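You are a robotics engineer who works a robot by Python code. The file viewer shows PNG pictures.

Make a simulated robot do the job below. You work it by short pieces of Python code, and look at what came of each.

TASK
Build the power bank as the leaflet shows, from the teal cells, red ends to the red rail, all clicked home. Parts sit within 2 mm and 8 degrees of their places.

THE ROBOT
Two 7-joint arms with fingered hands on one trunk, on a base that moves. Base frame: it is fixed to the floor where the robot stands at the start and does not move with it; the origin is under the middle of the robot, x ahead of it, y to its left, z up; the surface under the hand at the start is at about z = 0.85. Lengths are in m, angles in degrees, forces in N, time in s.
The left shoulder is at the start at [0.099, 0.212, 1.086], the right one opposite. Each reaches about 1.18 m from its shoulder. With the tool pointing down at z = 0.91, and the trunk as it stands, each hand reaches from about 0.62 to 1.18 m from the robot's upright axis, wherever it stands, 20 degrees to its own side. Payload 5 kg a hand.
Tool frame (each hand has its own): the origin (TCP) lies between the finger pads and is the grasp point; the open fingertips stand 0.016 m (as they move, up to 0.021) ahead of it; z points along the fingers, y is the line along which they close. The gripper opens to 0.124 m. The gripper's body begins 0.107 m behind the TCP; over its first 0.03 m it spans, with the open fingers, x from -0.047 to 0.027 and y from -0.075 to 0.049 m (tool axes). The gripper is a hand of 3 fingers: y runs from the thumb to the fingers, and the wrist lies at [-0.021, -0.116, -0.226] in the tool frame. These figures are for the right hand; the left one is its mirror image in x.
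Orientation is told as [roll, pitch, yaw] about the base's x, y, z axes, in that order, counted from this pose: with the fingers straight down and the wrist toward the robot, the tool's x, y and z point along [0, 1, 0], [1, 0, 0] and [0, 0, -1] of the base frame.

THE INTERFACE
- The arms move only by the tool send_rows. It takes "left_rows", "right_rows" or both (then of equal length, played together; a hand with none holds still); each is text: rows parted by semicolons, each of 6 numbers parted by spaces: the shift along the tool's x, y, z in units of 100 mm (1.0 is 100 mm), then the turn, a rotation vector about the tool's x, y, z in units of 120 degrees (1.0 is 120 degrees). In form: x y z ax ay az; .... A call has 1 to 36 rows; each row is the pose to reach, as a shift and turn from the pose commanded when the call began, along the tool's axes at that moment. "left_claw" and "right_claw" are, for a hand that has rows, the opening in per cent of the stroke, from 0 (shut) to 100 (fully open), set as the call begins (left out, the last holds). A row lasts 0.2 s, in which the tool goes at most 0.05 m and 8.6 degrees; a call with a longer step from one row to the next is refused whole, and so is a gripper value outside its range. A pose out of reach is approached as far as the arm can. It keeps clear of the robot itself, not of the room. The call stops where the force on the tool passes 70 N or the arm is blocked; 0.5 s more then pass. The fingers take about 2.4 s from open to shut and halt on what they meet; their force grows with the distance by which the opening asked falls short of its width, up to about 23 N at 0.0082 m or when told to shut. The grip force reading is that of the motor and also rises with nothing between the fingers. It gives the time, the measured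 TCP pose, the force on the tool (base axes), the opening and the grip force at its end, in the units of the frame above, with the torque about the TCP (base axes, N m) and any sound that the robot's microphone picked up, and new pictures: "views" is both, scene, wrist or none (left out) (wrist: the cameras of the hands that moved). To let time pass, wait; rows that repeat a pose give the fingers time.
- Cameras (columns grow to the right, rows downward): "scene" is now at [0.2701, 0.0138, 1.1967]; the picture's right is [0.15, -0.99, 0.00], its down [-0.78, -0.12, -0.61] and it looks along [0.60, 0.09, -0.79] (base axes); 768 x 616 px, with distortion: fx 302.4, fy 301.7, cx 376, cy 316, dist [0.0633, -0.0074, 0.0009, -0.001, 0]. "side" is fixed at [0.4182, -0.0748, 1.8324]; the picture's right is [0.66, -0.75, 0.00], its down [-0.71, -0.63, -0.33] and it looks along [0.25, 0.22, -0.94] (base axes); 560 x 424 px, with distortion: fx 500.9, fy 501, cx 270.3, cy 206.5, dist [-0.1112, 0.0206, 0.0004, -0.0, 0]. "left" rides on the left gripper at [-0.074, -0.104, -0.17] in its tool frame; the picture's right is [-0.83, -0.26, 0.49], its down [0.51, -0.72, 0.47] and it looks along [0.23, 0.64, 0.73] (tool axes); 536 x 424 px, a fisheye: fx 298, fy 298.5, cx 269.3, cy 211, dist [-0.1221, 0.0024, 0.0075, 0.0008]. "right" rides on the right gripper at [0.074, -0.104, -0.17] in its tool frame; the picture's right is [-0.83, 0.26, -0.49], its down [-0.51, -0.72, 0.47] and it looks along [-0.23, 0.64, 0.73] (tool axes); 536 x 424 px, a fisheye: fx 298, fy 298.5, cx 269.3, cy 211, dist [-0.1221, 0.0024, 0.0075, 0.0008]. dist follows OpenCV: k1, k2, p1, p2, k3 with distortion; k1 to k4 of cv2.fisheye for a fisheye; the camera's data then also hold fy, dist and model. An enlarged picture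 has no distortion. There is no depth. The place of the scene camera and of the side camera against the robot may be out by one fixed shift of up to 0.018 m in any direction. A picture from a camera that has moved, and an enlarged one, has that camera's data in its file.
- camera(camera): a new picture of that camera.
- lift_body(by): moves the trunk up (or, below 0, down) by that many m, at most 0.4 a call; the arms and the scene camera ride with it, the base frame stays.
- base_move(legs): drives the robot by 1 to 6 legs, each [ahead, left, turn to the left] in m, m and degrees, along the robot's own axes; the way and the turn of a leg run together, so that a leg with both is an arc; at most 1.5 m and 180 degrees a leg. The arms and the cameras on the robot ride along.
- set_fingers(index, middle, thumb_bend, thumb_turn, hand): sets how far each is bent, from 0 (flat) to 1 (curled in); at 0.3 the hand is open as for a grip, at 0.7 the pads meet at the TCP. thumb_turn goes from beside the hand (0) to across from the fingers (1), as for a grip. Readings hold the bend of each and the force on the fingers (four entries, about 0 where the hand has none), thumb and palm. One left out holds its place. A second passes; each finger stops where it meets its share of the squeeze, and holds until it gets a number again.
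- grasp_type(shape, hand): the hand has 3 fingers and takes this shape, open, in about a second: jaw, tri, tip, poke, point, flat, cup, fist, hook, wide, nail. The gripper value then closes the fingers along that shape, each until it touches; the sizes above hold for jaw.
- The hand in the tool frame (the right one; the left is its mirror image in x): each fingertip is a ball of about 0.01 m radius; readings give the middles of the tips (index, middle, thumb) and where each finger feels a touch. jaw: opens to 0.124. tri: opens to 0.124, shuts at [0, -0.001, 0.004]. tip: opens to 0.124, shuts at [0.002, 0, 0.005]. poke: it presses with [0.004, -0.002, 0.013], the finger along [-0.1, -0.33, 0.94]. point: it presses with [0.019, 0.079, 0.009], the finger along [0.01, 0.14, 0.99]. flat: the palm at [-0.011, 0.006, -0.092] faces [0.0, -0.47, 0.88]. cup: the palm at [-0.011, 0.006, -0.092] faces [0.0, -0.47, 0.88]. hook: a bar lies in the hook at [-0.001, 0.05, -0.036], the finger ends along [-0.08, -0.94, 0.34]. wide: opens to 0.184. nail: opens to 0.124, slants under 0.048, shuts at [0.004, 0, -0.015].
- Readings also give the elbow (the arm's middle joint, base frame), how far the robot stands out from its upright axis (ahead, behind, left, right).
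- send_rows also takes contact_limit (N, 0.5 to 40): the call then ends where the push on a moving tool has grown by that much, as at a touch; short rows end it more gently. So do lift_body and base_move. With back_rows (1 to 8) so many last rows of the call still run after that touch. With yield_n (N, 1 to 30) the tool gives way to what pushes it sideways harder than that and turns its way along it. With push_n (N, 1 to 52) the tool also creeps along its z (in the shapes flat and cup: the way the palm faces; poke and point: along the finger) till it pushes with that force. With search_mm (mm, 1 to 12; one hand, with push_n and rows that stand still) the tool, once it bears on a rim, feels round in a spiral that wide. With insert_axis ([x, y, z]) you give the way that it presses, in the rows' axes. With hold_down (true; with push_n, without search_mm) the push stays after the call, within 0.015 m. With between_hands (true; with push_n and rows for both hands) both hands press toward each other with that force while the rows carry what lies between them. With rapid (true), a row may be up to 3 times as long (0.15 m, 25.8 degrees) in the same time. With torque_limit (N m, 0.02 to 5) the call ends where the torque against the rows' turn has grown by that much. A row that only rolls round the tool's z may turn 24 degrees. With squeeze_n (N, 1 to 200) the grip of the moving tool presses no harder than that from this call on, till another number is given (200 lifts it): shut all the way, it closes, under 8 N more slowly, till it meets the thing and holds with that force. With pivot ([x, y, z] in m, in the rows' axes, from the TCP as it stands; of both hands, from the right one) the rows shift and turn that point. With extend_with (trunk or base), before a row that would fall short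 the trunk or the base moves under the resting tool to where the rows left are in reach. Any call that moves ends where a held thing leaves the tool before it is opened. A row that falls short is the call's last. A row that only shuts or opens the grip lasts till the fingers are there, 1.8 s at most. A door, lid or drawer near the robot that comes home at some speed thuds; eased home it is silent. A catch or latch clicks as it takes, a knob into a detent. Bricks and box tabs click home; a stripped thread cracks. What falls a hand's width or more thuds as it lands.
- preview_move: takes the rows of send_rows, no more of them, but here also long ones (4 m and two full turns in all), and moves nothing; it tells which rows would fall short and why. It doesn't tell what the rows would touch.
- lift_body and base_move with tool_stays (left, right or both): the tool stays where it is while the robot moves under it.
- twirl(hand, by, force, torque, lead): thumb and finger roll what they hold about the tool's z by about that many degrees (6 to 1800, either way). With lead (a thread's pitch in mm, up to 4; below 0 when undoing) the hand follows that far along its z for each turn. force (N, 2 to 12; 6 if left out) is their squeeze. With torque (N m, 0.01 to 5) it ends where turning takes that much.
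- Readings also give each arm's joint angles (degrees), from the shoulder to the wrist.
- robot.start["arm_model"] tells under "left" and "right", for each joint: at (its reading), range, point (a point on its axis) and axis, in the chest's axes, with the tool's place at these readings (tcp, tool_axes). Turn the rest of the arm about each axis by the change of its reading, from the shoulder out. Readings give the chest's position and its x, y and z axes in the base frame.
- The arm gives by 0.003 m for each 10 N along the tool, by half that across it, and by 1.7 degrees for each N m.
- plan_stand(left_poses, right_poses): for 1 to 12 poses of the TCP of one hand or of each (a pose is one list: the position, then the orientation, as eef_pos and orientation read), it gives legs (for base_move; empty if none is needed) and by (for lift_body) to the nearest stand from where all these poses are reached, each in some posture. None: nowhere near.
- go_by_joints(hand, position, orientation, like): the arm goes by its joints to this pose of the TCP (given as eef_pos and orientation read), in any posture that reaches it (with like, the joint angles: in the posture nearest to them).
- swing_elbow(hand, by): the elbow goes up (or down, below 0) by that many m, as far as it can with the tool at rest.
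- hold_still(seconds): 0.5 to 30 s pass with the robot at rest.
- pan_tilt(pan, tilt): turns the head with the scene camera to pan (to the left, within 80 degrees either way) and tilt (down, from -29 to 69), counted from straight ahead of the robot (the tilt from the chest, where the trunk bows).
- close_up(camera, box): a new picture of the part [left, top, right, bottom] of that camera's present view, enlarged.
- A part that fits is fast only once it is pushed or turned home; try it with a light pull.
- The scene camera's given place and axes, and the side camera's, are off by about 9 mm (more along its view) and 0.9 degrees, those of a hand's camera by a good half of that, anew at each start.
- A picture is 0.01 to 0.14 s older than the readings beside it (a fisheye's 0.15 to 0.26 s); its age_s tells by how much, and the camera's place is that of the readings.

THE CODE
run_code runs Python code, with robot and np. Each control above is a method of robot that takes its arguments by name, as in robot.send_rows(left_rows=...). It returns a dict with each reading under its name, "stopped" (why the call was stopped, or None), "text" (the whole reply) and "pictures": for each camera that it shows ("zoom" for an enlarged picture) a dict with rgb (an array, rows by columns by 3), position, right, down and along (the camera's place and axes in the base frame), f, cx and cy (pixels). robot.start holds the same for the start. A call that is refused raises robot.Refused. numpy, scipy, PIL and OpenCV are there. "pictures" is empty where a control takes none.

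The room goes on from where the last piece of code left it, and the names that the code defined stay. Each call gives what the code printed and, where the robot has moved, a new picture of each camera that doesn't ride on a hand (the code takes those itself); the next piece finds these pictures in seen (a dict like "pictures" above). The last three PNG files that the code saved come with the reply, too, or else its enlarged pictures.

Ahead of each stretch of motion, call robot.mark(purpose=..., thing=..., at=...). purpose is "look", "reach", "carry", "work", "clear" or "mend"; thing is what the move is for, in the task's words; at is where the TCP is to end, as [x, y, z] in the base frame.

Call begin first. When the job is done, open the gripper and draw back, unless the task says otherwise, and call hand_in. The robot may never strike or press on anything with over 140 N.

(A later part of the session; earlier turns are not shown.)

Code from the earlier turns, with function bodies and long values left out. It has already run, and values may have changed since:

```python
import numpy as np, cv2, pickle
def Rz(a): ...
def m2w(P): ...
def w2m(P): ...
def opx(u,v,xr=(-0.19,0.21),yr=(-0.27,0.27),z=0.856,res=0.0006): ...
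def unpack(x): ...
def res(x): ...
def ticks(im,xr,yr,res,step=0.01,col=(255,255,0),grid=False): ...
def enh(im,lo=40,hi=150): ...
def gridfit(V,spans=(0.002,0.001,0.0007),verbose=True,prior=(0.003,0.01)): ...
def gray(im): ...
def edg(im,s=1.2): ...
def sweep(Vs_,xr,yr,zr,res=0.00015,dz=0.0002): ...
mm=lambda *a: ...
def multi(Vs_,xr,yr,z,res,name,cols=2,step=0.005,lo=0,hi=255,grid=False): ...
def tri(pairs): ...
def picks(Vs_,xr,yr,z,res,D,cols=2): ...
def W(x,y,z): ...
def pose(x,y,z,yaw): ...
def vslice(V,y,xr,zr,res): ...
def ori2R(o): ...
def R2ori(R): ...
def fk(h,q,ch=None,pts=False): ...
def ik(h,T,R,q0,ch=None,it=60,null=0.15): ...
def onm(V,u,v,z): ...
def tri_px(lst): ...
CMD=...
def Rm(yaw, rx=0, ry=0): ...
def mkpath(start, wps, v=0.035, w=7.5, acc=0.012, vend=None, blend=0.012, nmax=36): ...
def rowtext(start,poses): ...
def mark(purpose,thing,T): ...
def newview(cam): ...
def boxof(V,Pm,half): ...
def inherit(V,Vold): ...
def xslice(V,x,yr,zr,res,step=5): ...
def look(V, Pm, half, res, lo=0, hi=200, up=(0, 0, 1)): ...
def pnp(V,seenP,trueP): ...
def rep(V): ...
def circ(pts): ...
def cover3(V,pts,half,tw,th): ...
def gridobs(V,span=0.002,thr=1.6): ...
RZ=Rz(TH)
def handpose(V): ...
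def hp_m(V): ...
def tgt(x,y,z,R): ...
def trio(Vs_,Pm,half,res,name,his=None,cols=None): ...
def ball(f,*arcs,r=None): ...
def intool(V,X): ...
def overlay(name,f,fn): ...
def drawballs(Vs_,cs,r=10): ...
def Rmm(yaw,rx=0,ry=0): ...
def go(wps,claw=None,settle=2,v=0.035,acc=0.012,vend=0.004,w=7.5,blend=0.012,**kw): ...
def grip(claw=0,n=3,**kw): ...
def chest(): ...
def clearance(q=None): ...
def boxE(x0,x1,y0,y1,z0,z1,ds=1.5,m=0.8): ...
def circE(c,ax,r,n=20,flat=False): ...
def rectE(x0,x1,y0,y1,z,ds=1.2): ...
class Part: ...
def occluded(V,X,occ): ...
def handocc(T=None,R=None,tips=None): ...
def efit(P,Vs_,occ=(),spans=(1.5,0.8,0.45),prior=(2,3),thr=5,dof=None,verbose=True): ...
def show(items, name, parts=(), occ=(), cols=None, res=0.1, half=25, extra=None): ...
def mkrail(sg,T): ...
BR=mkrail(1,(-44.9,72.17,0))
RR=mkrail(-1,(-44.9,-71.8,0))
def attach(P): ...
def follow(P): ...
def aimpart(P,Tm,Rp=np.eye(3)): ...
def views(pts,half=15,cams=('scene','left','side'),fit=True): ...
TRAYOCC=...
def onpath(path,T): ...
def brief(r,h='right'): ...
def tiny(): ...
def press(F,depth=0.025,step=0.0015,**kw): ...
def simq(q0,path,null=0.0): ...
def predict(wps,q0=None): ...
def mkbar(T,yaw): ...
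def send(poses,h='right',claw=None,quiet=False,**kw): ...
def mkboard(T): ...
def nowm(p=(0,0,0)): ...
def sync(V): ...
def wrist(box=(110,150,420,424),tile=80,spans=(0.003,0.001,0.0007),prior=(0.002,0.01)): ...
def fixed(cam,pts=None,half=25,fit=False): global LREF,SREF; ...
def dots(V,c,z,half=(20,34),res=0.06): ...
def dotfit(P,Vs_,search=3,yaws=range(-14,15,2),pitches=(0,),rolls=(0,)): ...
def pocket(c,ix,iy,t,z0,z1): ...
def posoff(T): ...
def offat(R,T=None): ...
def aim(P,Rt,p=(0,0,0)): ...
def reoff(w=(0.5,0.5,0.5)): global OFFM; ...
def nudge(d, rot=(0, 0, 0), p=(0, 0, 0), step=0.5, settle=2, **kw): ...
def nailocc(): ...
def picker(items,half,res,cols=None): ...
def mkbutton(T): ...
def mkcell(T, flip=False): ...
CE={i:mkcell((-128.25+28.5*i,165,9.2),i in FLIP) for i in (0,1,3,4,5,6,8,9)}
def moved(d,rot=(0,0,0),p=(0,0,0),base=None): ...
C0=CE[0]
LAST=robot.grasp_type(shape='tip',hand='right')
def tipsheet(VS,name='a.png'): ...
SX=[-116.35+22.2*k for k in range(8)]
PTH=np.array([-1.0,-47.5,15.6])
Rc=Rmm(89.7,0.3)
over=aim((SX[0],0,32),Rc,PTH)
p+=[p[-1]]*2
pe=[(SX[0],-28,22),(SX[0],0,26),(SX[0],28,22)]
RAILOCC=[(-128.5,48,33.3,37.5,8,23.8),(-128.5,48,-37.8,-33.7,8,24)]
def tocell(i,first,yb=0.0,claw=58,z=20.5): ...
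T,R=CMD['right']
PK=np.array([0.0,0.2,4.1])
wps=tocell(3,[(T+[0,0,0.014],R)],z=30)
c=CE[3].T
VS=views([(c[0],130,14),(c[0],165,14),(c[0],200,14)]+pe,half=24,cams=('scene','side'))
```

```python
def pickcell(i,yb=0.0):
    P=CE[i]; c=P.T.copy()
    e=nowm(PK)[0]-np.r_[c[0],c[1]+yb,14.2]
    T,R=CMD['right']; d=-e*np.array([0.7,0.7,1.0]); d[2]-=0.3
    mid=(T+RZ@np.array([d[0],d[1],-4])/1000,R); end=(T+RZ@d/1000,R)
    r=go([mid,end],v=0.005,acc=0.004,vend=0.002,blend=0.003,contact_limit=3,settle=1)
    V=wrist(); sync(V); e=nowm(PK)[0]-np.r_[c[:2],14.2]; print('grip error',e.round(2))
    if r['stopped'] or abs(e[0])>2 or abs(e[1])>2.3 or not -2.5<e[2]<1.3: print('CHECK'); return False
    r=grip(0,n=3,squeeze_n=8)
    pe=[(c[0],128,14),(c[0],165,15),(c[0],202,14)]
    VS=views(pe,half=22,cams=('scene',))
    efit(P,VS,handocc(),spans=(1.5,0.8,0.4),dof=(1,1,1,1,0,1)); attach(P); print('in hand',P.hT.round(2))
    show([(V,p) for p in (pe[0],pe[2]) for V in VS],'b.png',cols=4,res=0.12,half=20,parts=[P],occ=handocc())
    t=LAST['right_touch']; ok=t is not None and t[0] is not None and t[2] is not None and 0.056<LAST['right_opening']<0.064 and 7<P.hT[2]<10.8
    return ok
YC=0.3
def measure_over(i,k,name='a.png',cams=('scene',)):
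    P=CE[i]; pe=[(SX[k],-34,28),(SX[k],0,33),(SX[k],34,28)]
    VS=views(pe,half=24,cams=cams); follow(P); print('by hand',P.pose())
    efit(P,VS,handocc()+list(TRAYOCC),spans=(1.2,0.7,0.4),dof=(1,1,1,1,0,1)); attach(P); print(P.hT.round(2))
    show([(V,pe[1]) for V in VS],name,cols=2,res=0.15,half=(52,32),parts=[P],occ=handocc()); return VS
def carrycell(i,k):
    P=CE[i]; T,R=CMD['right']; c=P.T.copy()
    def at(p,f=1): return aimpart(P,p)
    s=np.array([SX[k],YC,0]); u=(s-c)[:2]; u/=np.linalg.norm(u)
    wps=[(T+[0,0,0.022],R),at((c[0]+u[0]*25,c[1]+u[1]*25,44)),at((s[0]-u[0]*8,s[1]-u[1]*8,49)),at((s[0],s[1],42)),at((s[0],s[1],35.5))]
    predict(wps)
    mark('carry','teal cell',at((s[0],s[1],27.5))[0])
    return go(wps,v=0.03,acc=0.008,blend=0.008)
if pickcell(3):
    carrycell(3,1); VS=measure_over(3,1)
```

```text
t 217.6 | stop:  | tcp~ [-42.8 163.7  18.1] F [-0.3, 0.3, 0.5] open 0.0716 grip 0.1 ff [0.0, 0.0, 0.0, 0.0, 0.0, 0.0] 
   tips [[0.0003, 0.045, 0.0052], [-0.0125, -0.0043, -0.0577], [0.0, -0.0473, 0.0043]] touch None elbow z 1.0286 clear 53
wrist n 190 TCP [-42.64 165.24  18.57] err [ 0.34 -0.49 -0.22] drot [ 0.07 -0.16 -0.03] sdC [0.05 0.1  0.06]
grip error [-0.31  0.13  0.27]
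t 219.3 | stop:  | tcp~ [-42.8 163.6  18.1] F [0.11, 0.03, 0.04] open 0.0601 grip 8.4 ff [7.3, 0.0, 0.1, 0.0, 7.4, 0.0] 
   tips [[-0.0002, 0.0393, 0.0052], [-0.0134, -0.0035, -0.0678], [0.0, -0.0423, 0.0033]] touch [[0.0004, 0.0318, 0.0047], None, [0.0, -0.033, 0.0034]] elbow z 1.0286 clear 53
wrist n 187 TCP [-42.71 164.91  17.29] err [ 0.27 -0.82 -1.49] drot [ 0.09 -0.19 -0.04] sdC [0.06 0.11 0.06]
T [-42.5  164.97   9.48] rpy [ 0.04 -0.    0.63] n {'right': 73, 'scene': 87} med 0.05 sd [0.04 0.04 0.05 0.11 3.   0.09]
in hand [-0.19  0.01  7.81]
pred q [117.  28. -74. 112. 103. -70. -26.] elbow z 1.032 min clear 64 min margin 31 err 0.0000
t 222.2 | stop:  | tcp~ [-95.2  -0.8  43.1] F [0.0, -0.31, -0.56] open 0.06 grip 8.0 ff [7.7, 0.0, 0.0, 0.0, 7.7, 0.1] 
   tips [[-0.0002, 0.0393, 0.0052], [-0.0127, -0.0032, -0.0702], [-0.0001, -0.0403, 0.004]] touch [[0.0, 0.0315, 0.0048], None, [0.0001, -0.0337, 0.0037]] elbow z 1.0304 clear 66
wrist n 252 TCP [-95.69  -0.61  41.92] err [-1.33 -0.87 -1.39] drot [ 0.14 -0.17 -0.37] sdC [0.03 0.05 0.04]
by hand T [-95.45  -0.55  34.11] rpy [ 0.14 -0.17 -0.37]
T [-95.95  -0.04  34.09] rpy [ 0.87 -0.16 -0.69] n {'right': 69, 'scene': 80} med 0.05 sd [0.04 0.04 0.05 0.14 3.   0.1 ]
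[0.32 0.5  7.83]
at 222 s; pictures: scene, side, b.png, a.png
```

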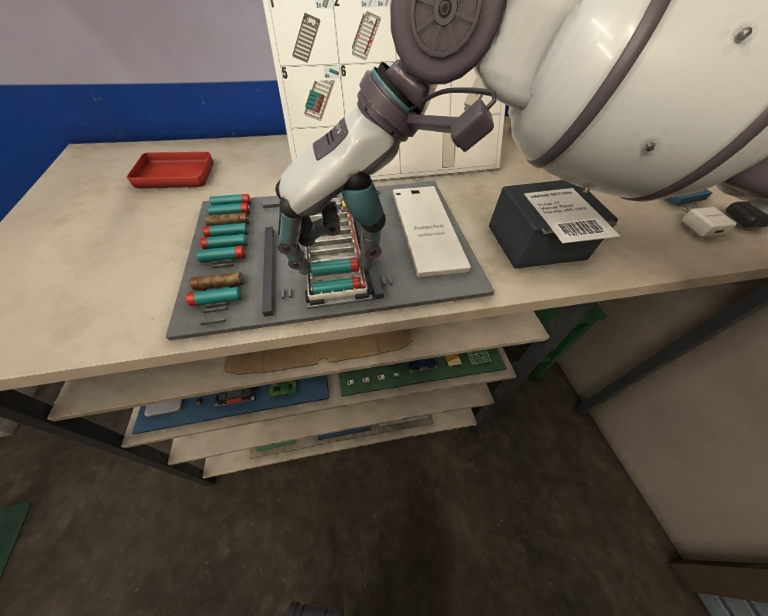

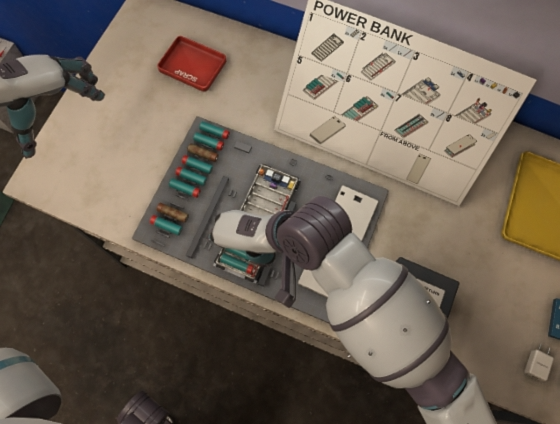

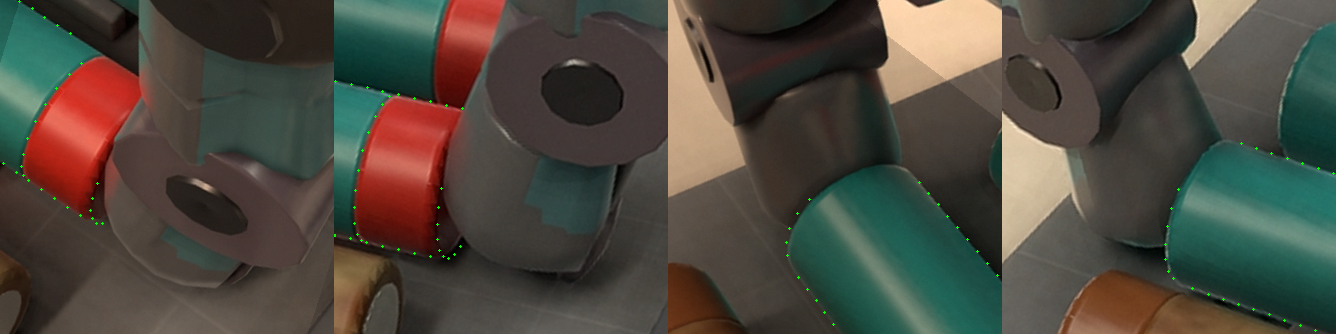

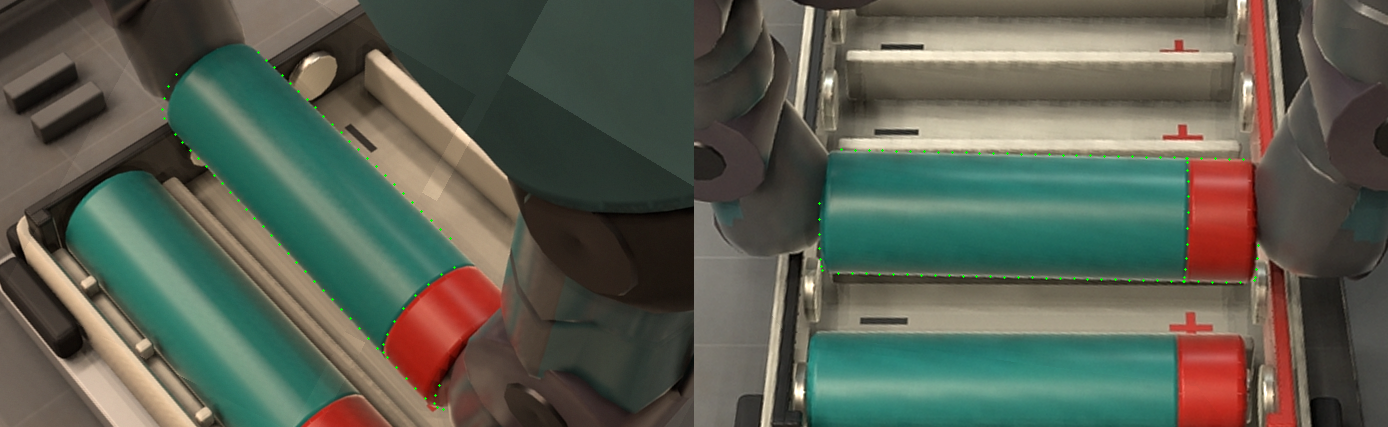

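```python
def lowercell(i,k,yc=None):
    P=CE[i]; yc=YC if yc is None else yc
    e=P.T-np.array([SX[k],yc,0]); T,R=CMD['right']; d=RZ@np.array([-0.75*e[0],-0.75*e[1],0])/1000
    p=[(T+d+[0,0,-0.0008-0.0013*j],R) for j in range(0,9)]
    r=send(p,contact_limit=2.5)
    V=wrist(); sync(V); follow(P); print('lowered',P.pose())
    return P.T[2]<30.3 and abs(P.T[0]-SX[k])<2.5
def presscell(i,k,F=16):
    P=CE[i]; reoff((0.2,0.2,0.7)); T,R=CMD['right']; e=P.T-np.array([SX[k],YC,0])
    d=RZ@np.array([-0.5*e[0],0,0])/1000
    mark('work','teal cell',T+[0,0,0.005])
    r=send([(T+d*(z>1)+[0,0,z/1000],R) for z in (0,0.5,5,12,18,20)],claw=57,quiet=True)
    T,R=CMD['right']
    r=send([(T+[0,0,-z/1000],R) for z in [0,0.5,1.5]+list(np.arange(3.5,30,2.2))],claw=14,contact_limit=F)
    pe=[(SX[k],-28,22),(SX[k],0,26),(SX[k],28,22)]
    VS=views(pe,half=24,cams=('scene',))
    P.T=np.array([SX[k],YC,nowm()[0][2]-15.2-9.0]); P.R=np.eye(3); print('by hand',P.T.round(2))
    efit(P,VS,handocc()+list(TRAYOCC)+RAILOCC,spans=(1.5,0.8,0.4),dof=(1,1,1,1,0,1))
    show([(V,pe[1]) for V in VS],'a.png',cols=2,res=0.14,half=(47,30),parts=[P],occ=handocc())
    return 'snap' in LAST['text']
YC=0.4
if lowercell(3,1): print(presscell(3,1))
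```

```text
t 223.5 | stop: stopped in row 4 (right hand): the force on the tool changed by as much as was asked; the commanded pose now lies on the row's line, as far along as t | tcp~ [-93.7  -1.3  41. ] F [0.5, -0.1, -0.5] open 0.06 grip 8.3 ff [7.6, 0.0, 0.1, 0.1, 7.4, 0.1] 
   tips [[-0.0002, 0.0393, 0.0052], [-0.0127, -0.0032, -0.0702], [0.0006, -0.0411, 0.0026]] touch [[0.0004, 0.0323, 0.0039], None, [0.0007, -0.0324, 0.0033]] elbow z 1.0273 clear 64
wrist n 248 TCP [-93.94  -0.65  40.37] err [-0.93 -1.24 -0.63] drot [-0.01 -0.19 -0.4 ] sdC [0.03 0.06 0.05]
lowered T [-94.2   -0.1   32.54] rpy [ 0.73 -0.18 -0.71]
at 224 s; pictures: scene, side, 3916_zoom.png, 3917_zoom.png, 3918_zoom.png
```

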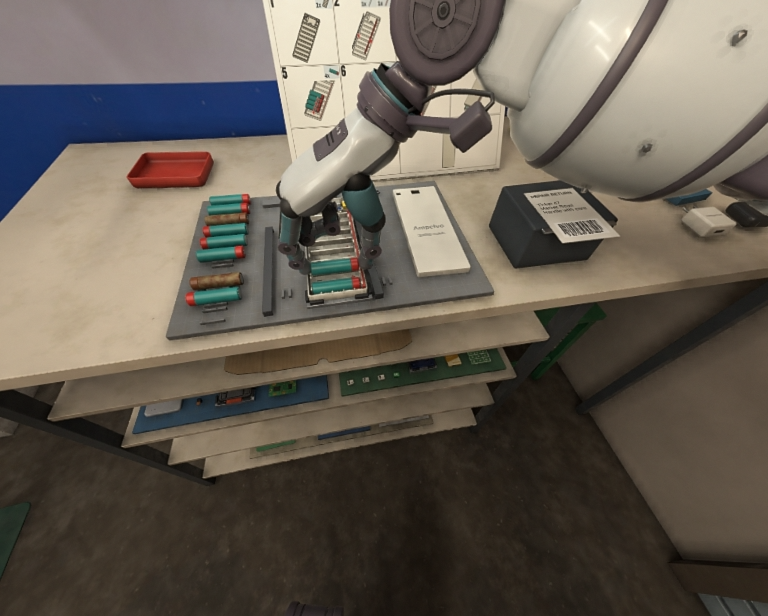

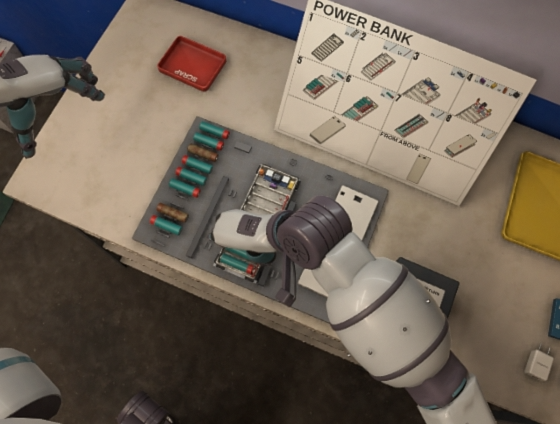

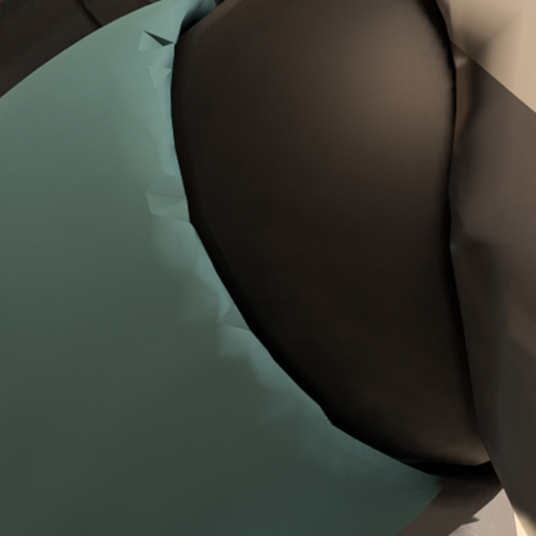

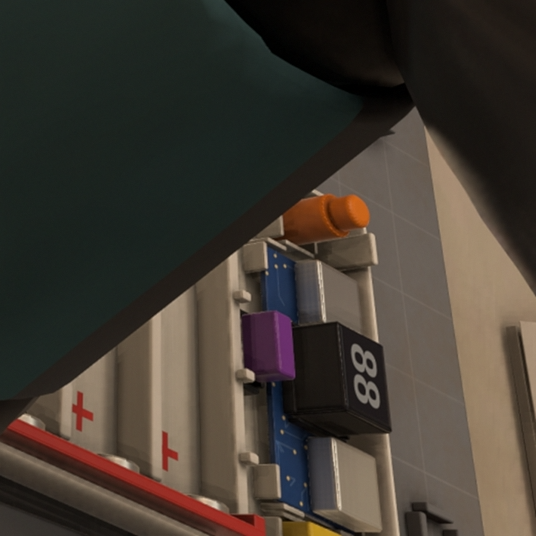

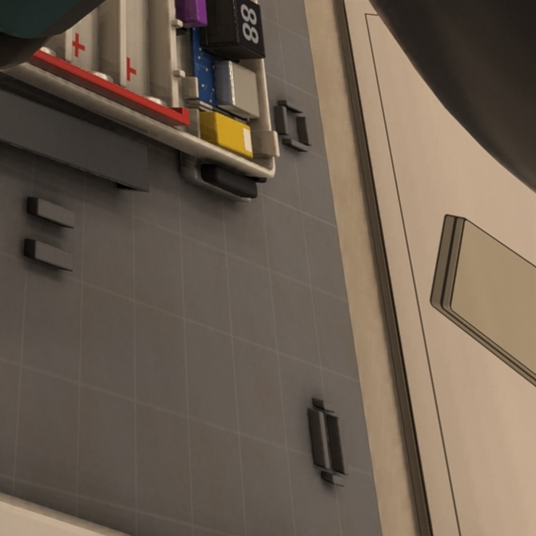

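```python
pe=[(x,y,20) for x in (-120,-94,-60,-20,30) for y in (-35,35)]+[(-94,0,33)]
VS=views(pe,half=22)
P=CE[3]; efit(P,VS[:2],handocc()+list(TRAYOCC),spans=(0.8,0.4),dof=(1,1,1,1,0,1)); attach(P)
def cellocc(P):
    return [(P.pt((0,y,0)),9.3) for y in np.linspace(-26,26,12)]
occ=handocc()+list(TRAYOCC)+cellocc(P)+cellocc(C0)
BR.T[1]+=0.4; RR.T[1]+=0.3
efit(BR,VS,occ,spans=(0.8,0.5,0.35),dof=(1,1,1,1,0,1)); efit(RR,VS,occ,spans=(0.8,0.5,0.35),dof=(1,1,1,1,0,1))
for nm,Q,sg in (('black',BR,1),('red',RR,-1)): print(nm,[Q.pt((x-Q.T[0],-2*sg,15.9)).round(2) for x in (-116,-94,39)])
show([(V,p) for p in ((-94,34,26),(-94,-34,26)) for V in VS[:2]],'a.png',cols=2,res=0.06,half=17,parts=[P,BR,RR],occ=handocc())
```

```text
wrist n 251 TCP [-93.94  -0.64  40.36] err [-0.93 -1.24 -0.01] drot [-0.   -0.19 -0.39] sdC [0.03 0.05 0.05]
T [-93.83  -0.45  32.45] rpy [-0.57 -0.2  -1.11] n {'right': 70, 'scene': 79} med 0.07 sd [0.04 0.04 0.05 0.14 3.   0.1 ]
T [-40.51  35.96   7.86] rpy [-1.52 -0.01 -0.08] n {'right': 60, 'scene': 85, 'left': 82, 'side': 99} med 0.07 sd [0.02 0.01 0.03 0.14 3.   0.01]
T [-40.58 -35.31   7.95] rpy [-1.96  0.   -0.03] n {'right': 82, 'scene': 48, 'left': 139, 'side': 76} med 0.10 sd [0.02 0.01 0.03 0.19 3.   0.01]
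black [array([-116.01,   34.49,   23.79]), array([-94.01,  34.46,  23.79]), array([38.99, 34.27, 23.82])]
red [array([-116.  ,  -32.73,   23.77]), array([-94.  , -32.74,  23.77]), array([ 39.  , -32.8 ,  23.77])]
at 224 s; pictures: a.png
```

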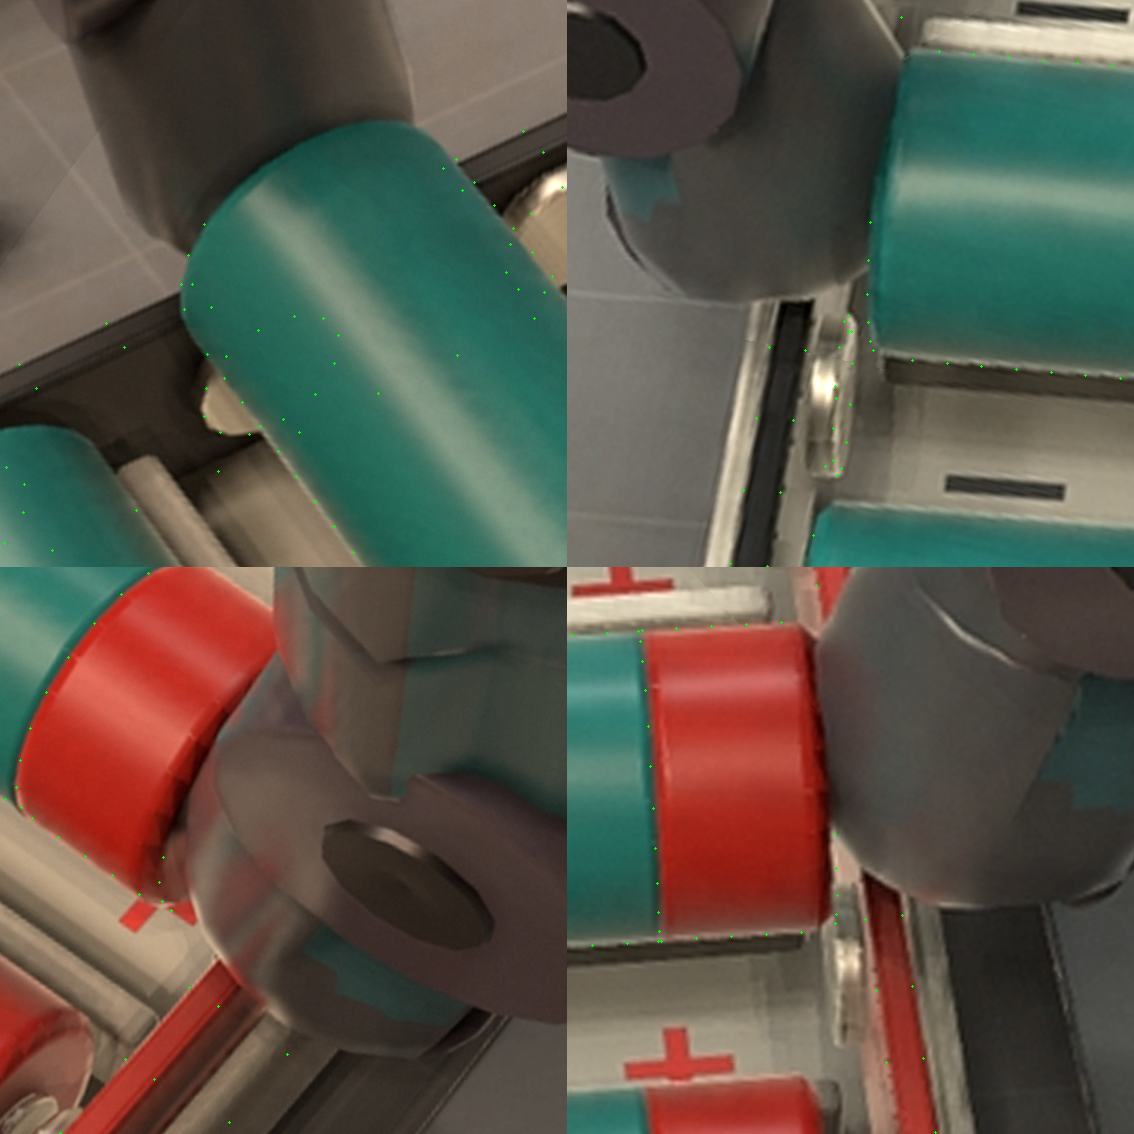

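```python
YC=0.8
T,R=CMD['right']; d=RZ@np.array([-0.2,1.3,0])/1000
p=[(T+d+[0,0,0.0006],R)]*2+[(T+d+[0,0,-0.0013*j],R) for j in range(1,8)]
r=send(p,contact_limit=2.5)
V=wrist(); sync(V); follow(P); print('lowered',P.pose())
if P.T[2]<30.5: print(presscell(3,1))
else: tiny()
```

```text
t 225.7 | stop: stopped in row 8 (right hand): the force on the tool changed by as much as was asked; the commanded pose now lies on the row's line, as far along as t | tcp~ [-93.1   0.9  36.4] F [-0.5, 0.2, 2.2] open 0.0602 grip 8.2 ff [7.7, 0.1, 0.0, 0.0, 8.8, 0.0] 
   tips [[-0.0002, 0.0393, 0.0052], [-0.0127, -0.0032, -0.0702], [-0.0006, -0.0419, 0.0028]] touch [[-0.0002, 0.0316, 0.0052], None, [0.0, -0.0335, 0.0049]] elbow z 1.0247 clear 60
wrist n 246 TCP [-93.55   1.61  36.16] err [-0.33 -0.28 -0.24] drot [ 0.01 -0.23 -0.4 ] sdC [0.03 0.05 0.04]
lowered T [-93.43   1.81  28.25] rpy [-0.56 -0.24 -1.12]
t 233.0 | stop: stopped in row 15 (right hand): the force on the tool changed by as much as was asked; the commanded pose now lies on the row's line, as far along as  | tcp~ [-91.3   2.6  40.9] F [0.3, -1.1, 1.8] open 0.015 grip 5.5 ff [0.2, 0.0, 0.0, 0.0, 1.8, 0.0] 
   tips [[0.0021, 0.0135, 0.004], [-0.0119, -0.0047, -0.0694], [0.0005, -0.0121, 0.0023]] touch [None, None, [0.0038, -0.0153, 0.0151]] elbow z 1.0205 clear 61
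   >> ['heard: snap']
wrist n 248 TCP [-92.08   2.61  41.28] err [1.56 0.78 0.38] drot [ 0.79 -0.38 -0.45] sdC [0.03 0.05 0.04]
by hand [-94.15   0.8   17.08]
T [-92.92   1.28  16.07] rpy [0.07 0.   0.05] n {'right': 57, 'scene': 31} med 0.05 sd [0.04 0.05 0.09 0.26 3.   0.12]
True
at 233 s; pictures: scene, side, a.png
```

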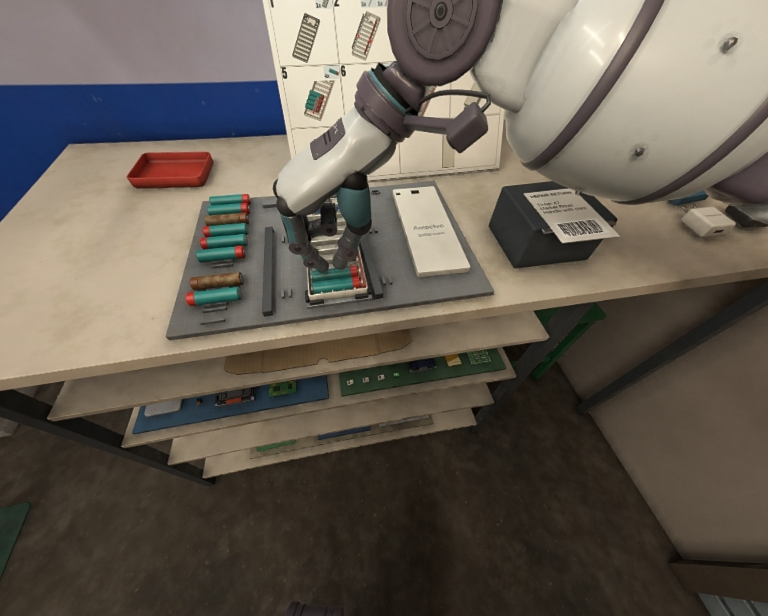

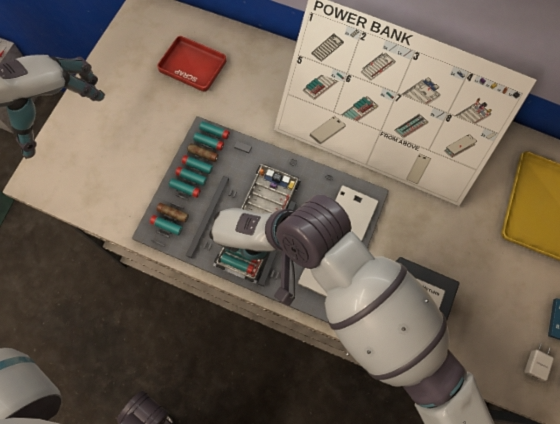

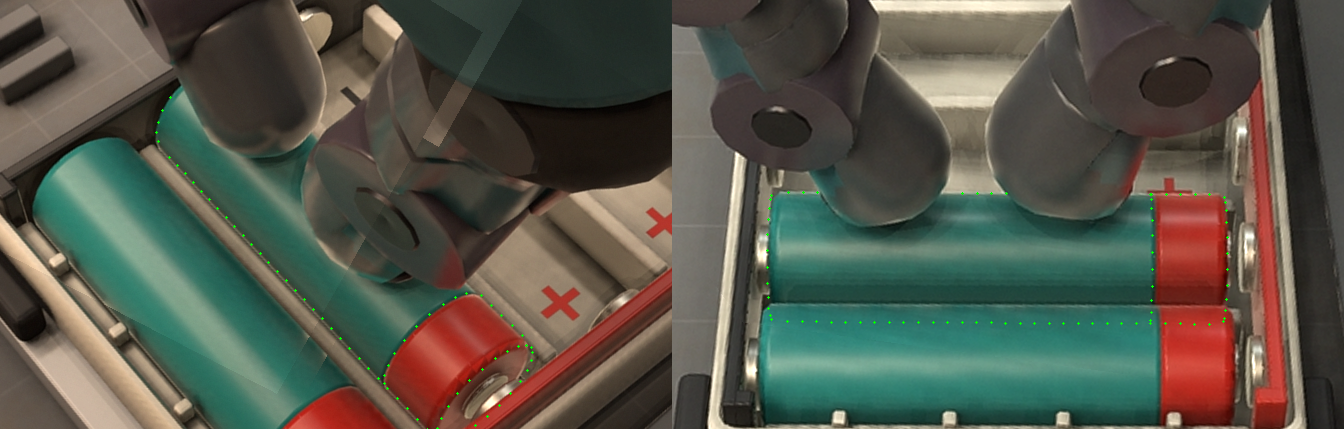

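```python
def mktray():
    B=[(-108,108,38.05,39.55,7,20),(-108,108,-39.55,-38.05,7,20),(-110.75,-109.25,-37,37,7,20),(109.25,110.75,-37,37,7,20)]
    B+=[(-107.55+22.2*k-1.4,-107.55+22.2*k+1.4,-32.6,32.6,8,17) for k in range(9)]
    return Part(B,T=(-19.85,0.4,0))
TR=mktray()
def trayfit(VS,extra=()):
    occ=handocc()+[s for i in DONE for s in cellocc(CE[i])]+[(-128.5,48,35.5,38,8,23.8),(-128.5,48,-37.3,-35,8,24)]+list(extra)
    efit(TR,VS,occ,spans=(0.8,0.5,0.35),dof=(1,1,0,0,0,1))
def seatfit(i,k,VS):
    P=CE[i]; R0=Rz(np.pi) if False else np.eye(3); P.T=TR.pt((-96.45+22.2*k,0.3,17.1)); P.R=np.eye(3)
    occ=handocc()+list(TRAYOCC)+RAILOCC+[s for j in DONE if j!=i for s in cellocc(CE[j])]
    efit(P,VS,occ,spans=(1.0,0.6,0.4),dof=(1,1,1,1,0,1),verbose=False)
    print('cell',i,'slot',k,'rel tray',(TR.R.T@(P.T-TR.pt((-96.45+22.2*k,0,17.0)))).round(2),P.pose()[P.pose().index('rpy'):],len(P.OB))
DONE={0:0,3:1}
CE[3].T=np.array([-94.1,1.2,17.0])
def reachcell(i,yb=0.0,claw=58,first=None):
    T,R=CMD['right']
    wps=tocell(i,first or [(T+[0,0,0.016],R)],yb=yb,z=30)
    predict(wps)
    mark('reach','teal cell',aim((CE[i].T[0],CE[i].T[1],14.3),Rmm(89.5,0.3),PK)[0])
    r=go(wps,claw=claw,v=0.03,acc=0.01,blend=0.008)
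    c=CE[i].T
    pt=[(x,y,20) for x in np.arange(-125,90,30) for y in (-30,0,30)]
    V=wrist(); sync(V); VS=[V,fixed('scene',[(c[0],130,14),(c[0],165,14),(c[0],200,14)]+pt,19,fit=True),fixed('left',pt,17,fit=True),fixed('side',pt,15)]
    print('hover',nowm(PK)[0].round(2),c)
    efit(CE[i],VS[:2],handocc(),spans=(1.2,0.7,0.4),dof=(1,1,0,0,0,1))
    trayfit(VS[1:])
    for j,k in DONE.items(): seatfit(j,k,VS[1:])
    multi(VS[1:],(-140,100),(-55,55),20,0.25,'a.png',cols=3,step=0.01,hi=220)
    return VS
VS=reachcell(4)
```

```text
pred q [119.   6. -77.  93.  98. -68. -25.] elbow z 1.038 min clear 60 min margin 29 err 0.0000
t 235.9 | stop:  | tcp~ [-12.1 167.1  34.9] F [-0.02, -0.02, 0.29] open 0.0717 grip 0.1 ff [0.0, 0.0, 0.0, 0.0, 0.0, 0.0] 
   tips [[0.001, 0.0459, 0.0051], [-0.0136, -0.0038, -0.0564], [0.0007, -0.0474, 0.0046]] touch None elbow z 1.0331 clear 56
wrist n 192 TCP [-12.23 167.28  35.79] err [1.8  2.22 1.69] drot [ 0.42 -0.22 -0.47] sdC [0.06 0.13 0.06]
hover [-12.21 167.53  31.69] [-14.0242 165.2768   9.2272]
T [-14.09 165.24   9.23] rpy [ 0.    0.   -0.01] n {'right': 91, 'scene': 95} med 0.06 sd [0.02 0.03 2.   3.   3.   0.06]
T [-19.51   0.24   0.  ] rpy [0.   0.   0.07] n {'scene': 940, 'left': 734, 'side': 409} med 0.11 sd [0.01 0.01 2.   3.   3.   0.01]
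cell 0 slot 0 rel tray [-0.3   0.66  0.55] rpy [-0.29 -0.   -0.22] 227
cell 3 slot 1 rel tray [-0.52  0.73  0.57] rpy [-0.2   0.   -0.04] 221
at 236 s; pictures: scene, side, a.png
```

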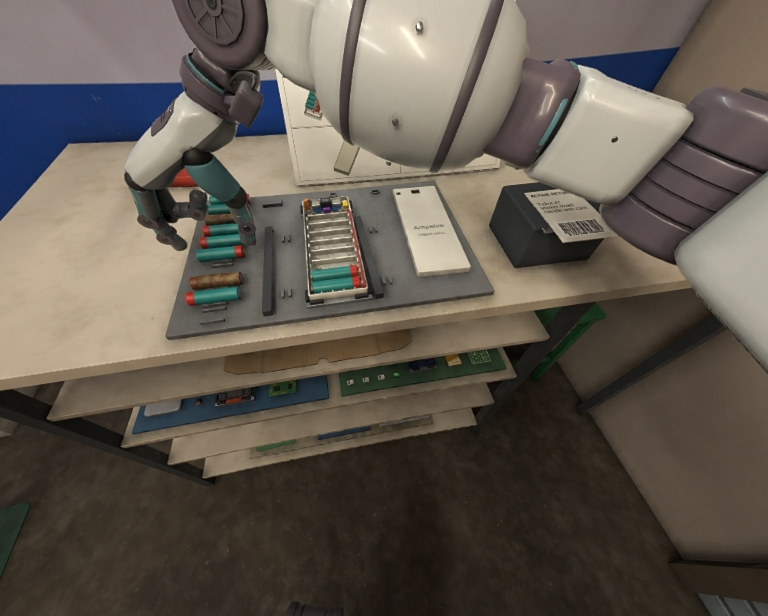

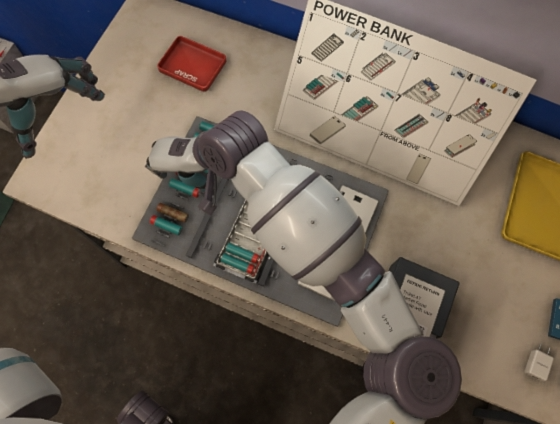

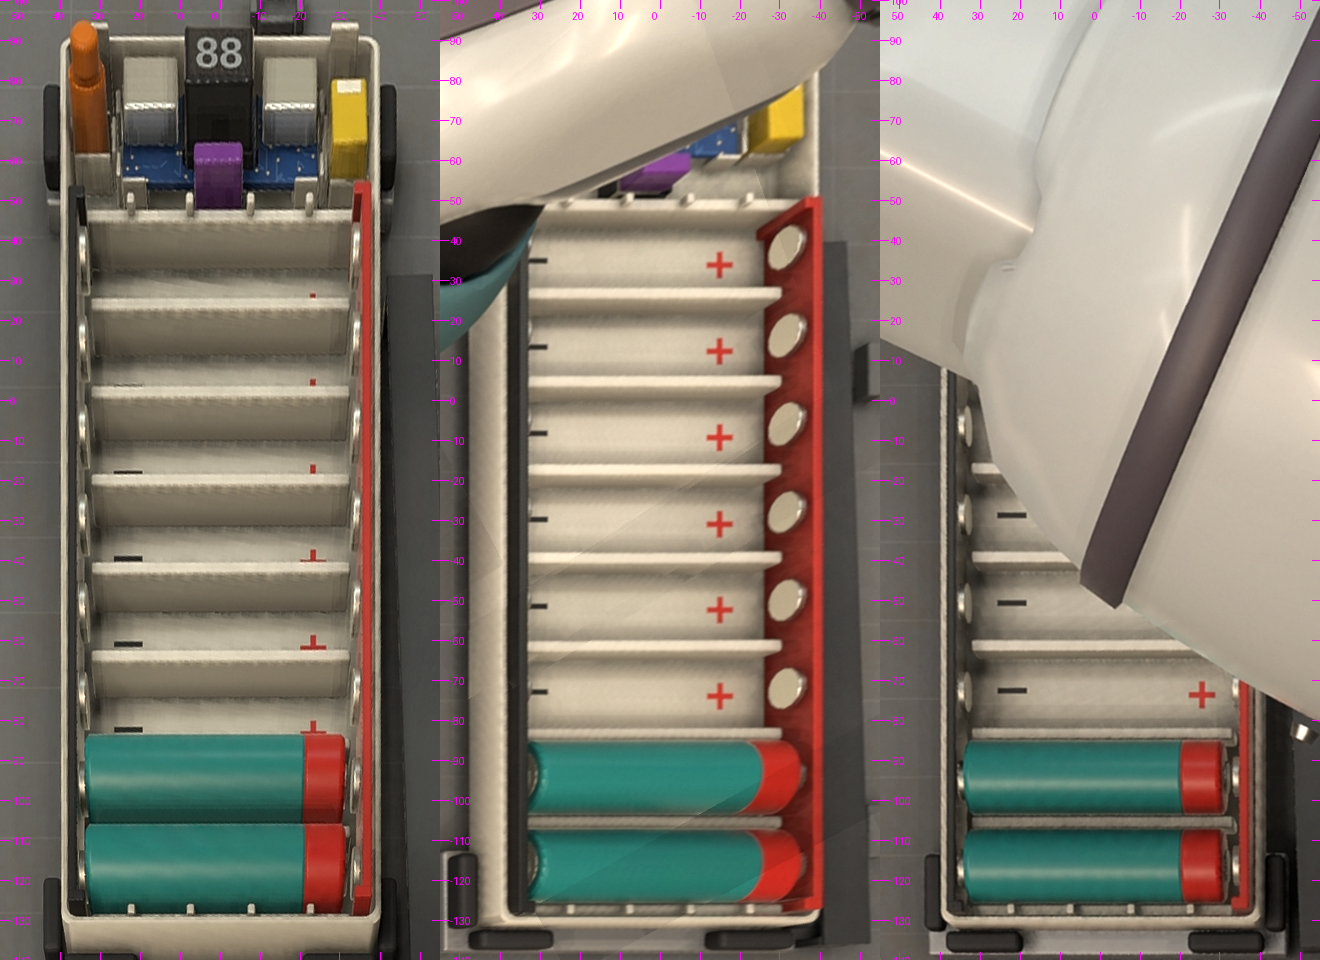

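```python
def measure_over(i,k,name='a.png',cams=('scene','left','side')):
    global YC,SX
    P=CE[i]; pe=[(x,y,20) for x in (-110,-70,-30,10,40) for y in (-35,35)]+[(SX[k],y,33) for y in (-30,0,30)]
    VS=views(pe,half=22,cams=cams); follow(P); print('by hand',P.pose())
    efit(P,VS[:2],handocc()+list(TRAYOCC),spans=(1.2,0.7,0.4),dof=(1,1,1,1,0,1)); attach(P); print(P.hT.round(2))
    occ=handocc()+list(TRAYOCC)+cellocc(P)+[s for j in DONE for s in cellocc(CE[j])]
    efit(BR,VS,occ,spans=(0.8,0.5,0.35),dof=(1,1,1,1,0,1)); efit(RR,VS,occ,spans=(0.8,0.5,0.35),dof=(1,1,1,1,0,1))
    a=BR.pt((SX[k]-BR.T[0],-2,15.9))[1]; b=RR.pt((SX[k]-RR.T[0],2,15.9))[1]; YC=(a+b)/2; print('rails',round(a,2),round(b,2),'YC',round(YC,2))
    show([(V,(SX[k],0,30)) for V in VS[:2]],name,cols=2,res=0.15,half=(52,32),parts=[P],occ=handocc()); return VS
def pickcell(i,yb=0.0):
    P=CE[i]; c=P.T.copy()
    e=nowm(PK)[0]-np.r_[c[0],c[1]+yb,14.4]
    T,R=CMD['right']; d=-e*np.array([0.7,0.7,1.0]); d[2]+=0.3*(e[2]-15.6)
    mid=(T+RZ@np.array([d[0],d[1],-4])/1000,R); end=(T+RZ@d/1000,R)
    r=go([mid,end],v=0.005,acc=0.004,vend=0.002,blend=0.003,contact_limit=3,settle=2)
    V=wrist(); sync(V); e=nowm(PK)[0]-np.r_[c[:2],14.2]; print('grip error',e.round(2))
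    if r['stopped'] or abs(e[0])>2 or abs(e[1])>2.3 or not -2.5<e[2]<1.3: print('CHECK'); tiny(); return False
    return gripcell(i)
def gripcell(i):
    P=CE[i]; c=P.T.copy()
    r=grip(0,n=3,squeeze_n=8)
    pe=[(c[0],128,14),(c[0],165,15),(c[0],202,14)]
    VS=views(pe,half=22,cams=('scene',))
    efit(P,VS,handocc(),spans=(1.5,0.8,0.4),dof=(1,1,1,1,0,1)); attach(P); print('in hand',P.hT.round(2))
    show([(V,p) for p in (pe[0],pe[2]) for V in VS],'b.png',cols=4,res=0.12,half=20,parts=[P],occ=handocc())
    t=LAST['right_touch']; return t is not None and t[0] is not None and t[2] is not None and 0.056<LAST['right_opening']<0.064 and 6.5<P.hT[2]<10.8
SX=[TR.pt((-96.65+22.2*k,0,0))[0] for k in range(8)]; YC=0.5
if pickcell(4):
    carrycell(4,2); VS=measure_over(4,2)
```

```text
t 237.5 | stop:  | tcp~ [-12.2 163.3  19. ] F [0.04, -0.22, -0.12] open 0.0717 grip 0.0 ff [0.0, 0.1, 0.0, 0.0, 0.0, 0.0] 
   tips [[0.001, 0.0459, 0.0051], [-0.0136, -0.0038, -0.0564], [0.0007, -0.0474, 0.0046]] touch None elbow z 1.0197 clear 47
wrist n 187 TCP [-12.97 165.04  18.52] err [2.37 1.58 1.21] drot [ 0.48 -0.18 -0.47] sdC [0.05 0.11 0.06]
grip error [1.13 0.06 0.22]
t 239.2 | stop:  | tcp~ [-12.1 163.2  18.9] F [0.0, 0.04, -0.17] open 0.0598 grip 8.0 ff [7.7, 0.1, 0.0, 0.0, 7.6, 0.1] 
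   tips [[-0.0008, 0.0379, 0.0051], [-0.0137, -0.0043, -0.0673], [-0.0003, -0.0411, 0.003]] touch [[-0.0004, 0.0309, 0.0047], None, [0.0011, -0.0343, 0.003]] elbow z 1.0197 clear 47
wrist n 186 TCP [-13.04 165.05  18.61] err [2.3 1.6 1.3] drot [ 0.47 -0.22 -0.48] sdC [0.05 0.12 0.06]
T [-14.14 164.63   9.72] rpy [ 0.14 -0.    0.12] n {'right': 73, 'scene': 84} med 0.04 sd [0.03 0.04 0.04 0.1  3.   0.08]
in hand [ 1.12 -0.56  8.89]
pred q [116.  26. -73. 108. 103. -71. -28.] elbow z 1.027 min clear 57 min margin 30 err 0.0000
t 242.2 | stop:  | tcp~ [-70.4   1.9  43.7] F [0.09, -0.19, -0.74] open 0.0598 grip 8.1 ff [7.7, 0.0, 0.1, 0.0, 7.5, 0.0] 
   tips [[-0.0008, 0.0379, 0.0051], [-0.0135, -0.0026, -0.0694], [-0.0003, -0.0411, 0.003]] touch [[0.001, 0.0303, 0.0048], None, [0.0001, -0.0345, 0.0036]] elbow z 1.017 clear 59
wrist n 261 TCP [-70.43   2.36  42.53] err [ 0.23  1.41 -1.87] drot [ 0.7  -0.18 -0.38] sdC [0.03 0.05 0.05]
by hand T [-71.51   2.04  33.63] rpy [ 0.7  -0.17 -0.38]
T [-71.08   2.2   32.92] rpy [ 0.57 -0.17 -0.34] n {'right': 73, 'scene': 77} med 0.05 sd [0.05 0.05 0.05 0.12 3.   0.11]
[ 0.71 -0.4   9.6 ]
T [-40.27  35.39   7.86] rpy [-1.02 -0.01 -0.06] n {'right': 86, 'scene': 76, 'left': 90, 'side': 93} med 0.09 sd [0.02 0.01 0.03 0.22 3.   0.01]
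T [-40.55 -35.85   7.95] rpy [-2.14  0.    0.04] n {'right': 76, 'scene': 49, 'left': 89, 'side': 49} med 0.10 sd [0.03 0.02 0.04 0.29 3.   0.01]
rails 33.71 -33.28 YC 0.21
at 242 s; pictures: scene, side, b.png, a.png
```

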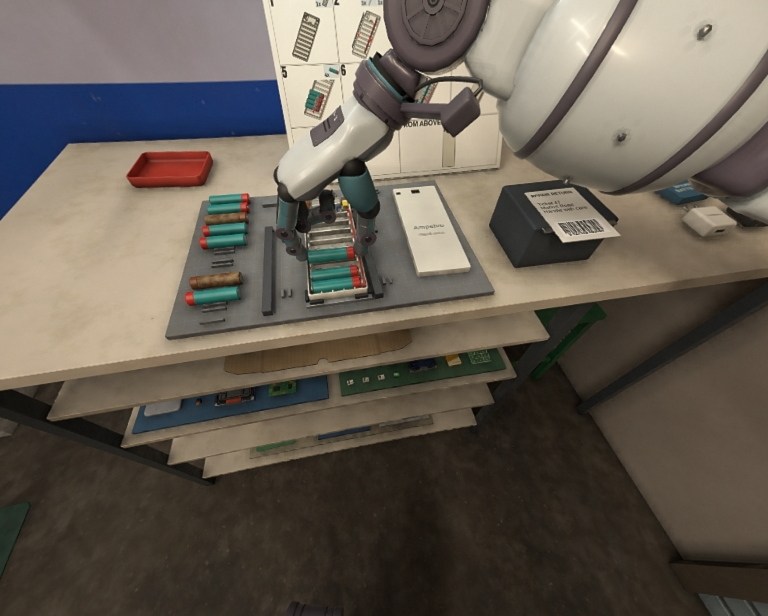

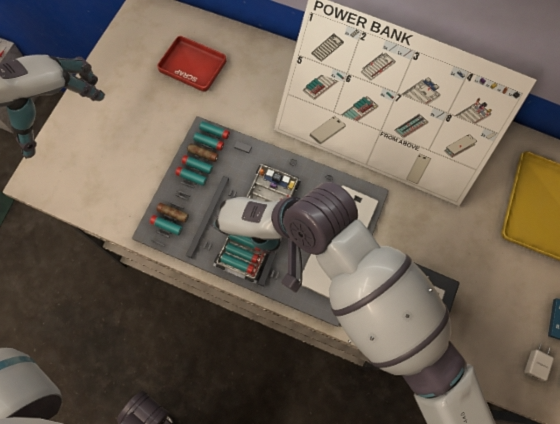

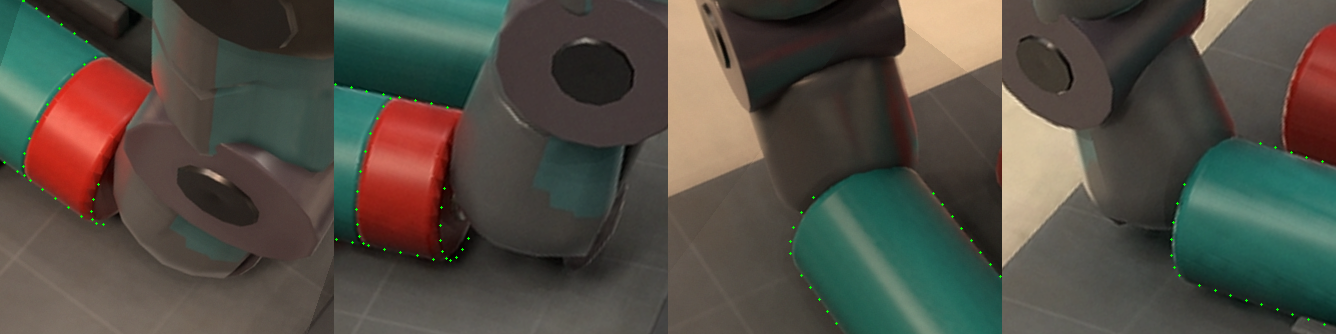

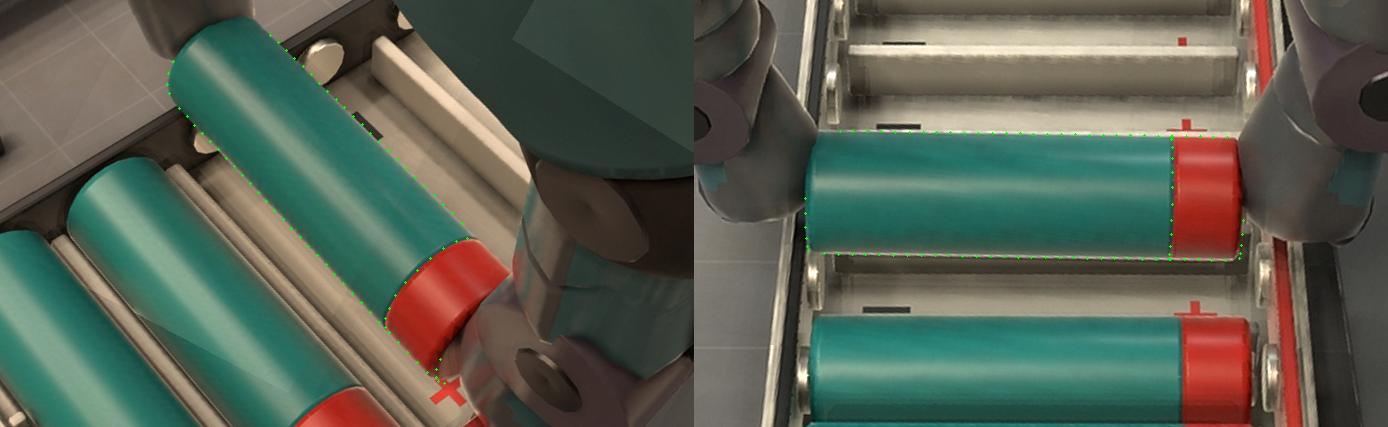

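```python
def lowercell(i,k):
    P=CE[i]; e=P.T-np.array([SX[k],YC,0]); T,R=CMD['right']; d=RZ@np.array([-0.8*e[0],-0.85*e[1],0])/1000
    z0=min(34.0-P.T[2],0.8) if P.T[2]<35.5 else -1.0
    zs=[z0]*(2 if P.T[2]<34.5 else 1)+list(np.arange(z0-1.3,24-P.T[2],-1.3))
    r=send([(T+d+[0,0,z/1000],R) for z in zs],contact_limit=2.5)
    V=wrist(); sync(V); follow(P); print('lowered',P.pose())
    ok=P.T[2]<30.3 and abs(P.T[0]-SX[k])<2.5
    if not ok: tiny()
    return ok
def presscell(i,k,F=16):
    P=CE[i]; reoff((0.3,0.3,0.7)); T,R=CMD['right']; Tn,Rn=nowm((1.2,0,15))
    d=RZ@np.array([0.7*(SX[k]-Tn[0]),0.5*(YC-Tn[1]),0])/1000
    mark('work','teal cell',T+[0,0,0.005])
    r=send([(T+d*(z>1)+[0,0,z/1000],R) for z in (0,0.5,5,12,17,19)],claw=57,quiet=True)
    T,R=CMD['right']
    r=send([(T+[0,0,-z/1000],R) for z in [0,1.0]+list(np.arange(3.5,31,2.6))],claw=16,contact_limit=F)
    pe=[(SX[k],-28,22),(SX[k],0,26),(SX[k],28,22)]
    VS=views(pe,half=24,cams=('scene',))
    P.T=np.array([SX[k],YC,17.1]); P.R=np.eye(3); print('axis z by hand',round(nowm()[0][2]-15.2-9.0,2))
    show([(V,pe[1]) for V in VS],'a.png',cols=2,res=0.14,half=(47,30),parts=[P],occ=handocc())
    ok='snap' in LAST['text']
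    if ok: DONE[i]=k
    return ok
if lowercell(4,2): print(presscell(4,2))
```

```text
t 244.1 | stop: stopped in row 7 (right hand): the force on the tool changed by as much as was asked; the commanded pose now lies on the row's line, as far along as t | tcp~ [-70.4   0.7  40.3] F [0.2, 0.0, 0.6] open 0.0592 grip 8.1 ff [6.7, 0.0, 0.0, 0.1, 7.0, 0.1] 
   tips [[-0.0008, 0.0379, 0.0051], [-0.0135, -0.0026, -0.0694], [-0.0003, -0.0411, 0.003]] touch [[0.0, 0.031, 0.0053], None, [0.0005, -0.0343, 0.0029]] elbow z 1.0182 clear 58
wrist n 257 TCP [-70.38   1.47  40.72] err [0.83 2.21 0.42] drot [ 0.77 -0.19 -0.38] sdC [0.03 0.05 0.05]
lowered T [-71.03   1.32  31.11] rpy [ 0.63 -0.18 -0.34]
at 244 s; pictures: scene, side
```

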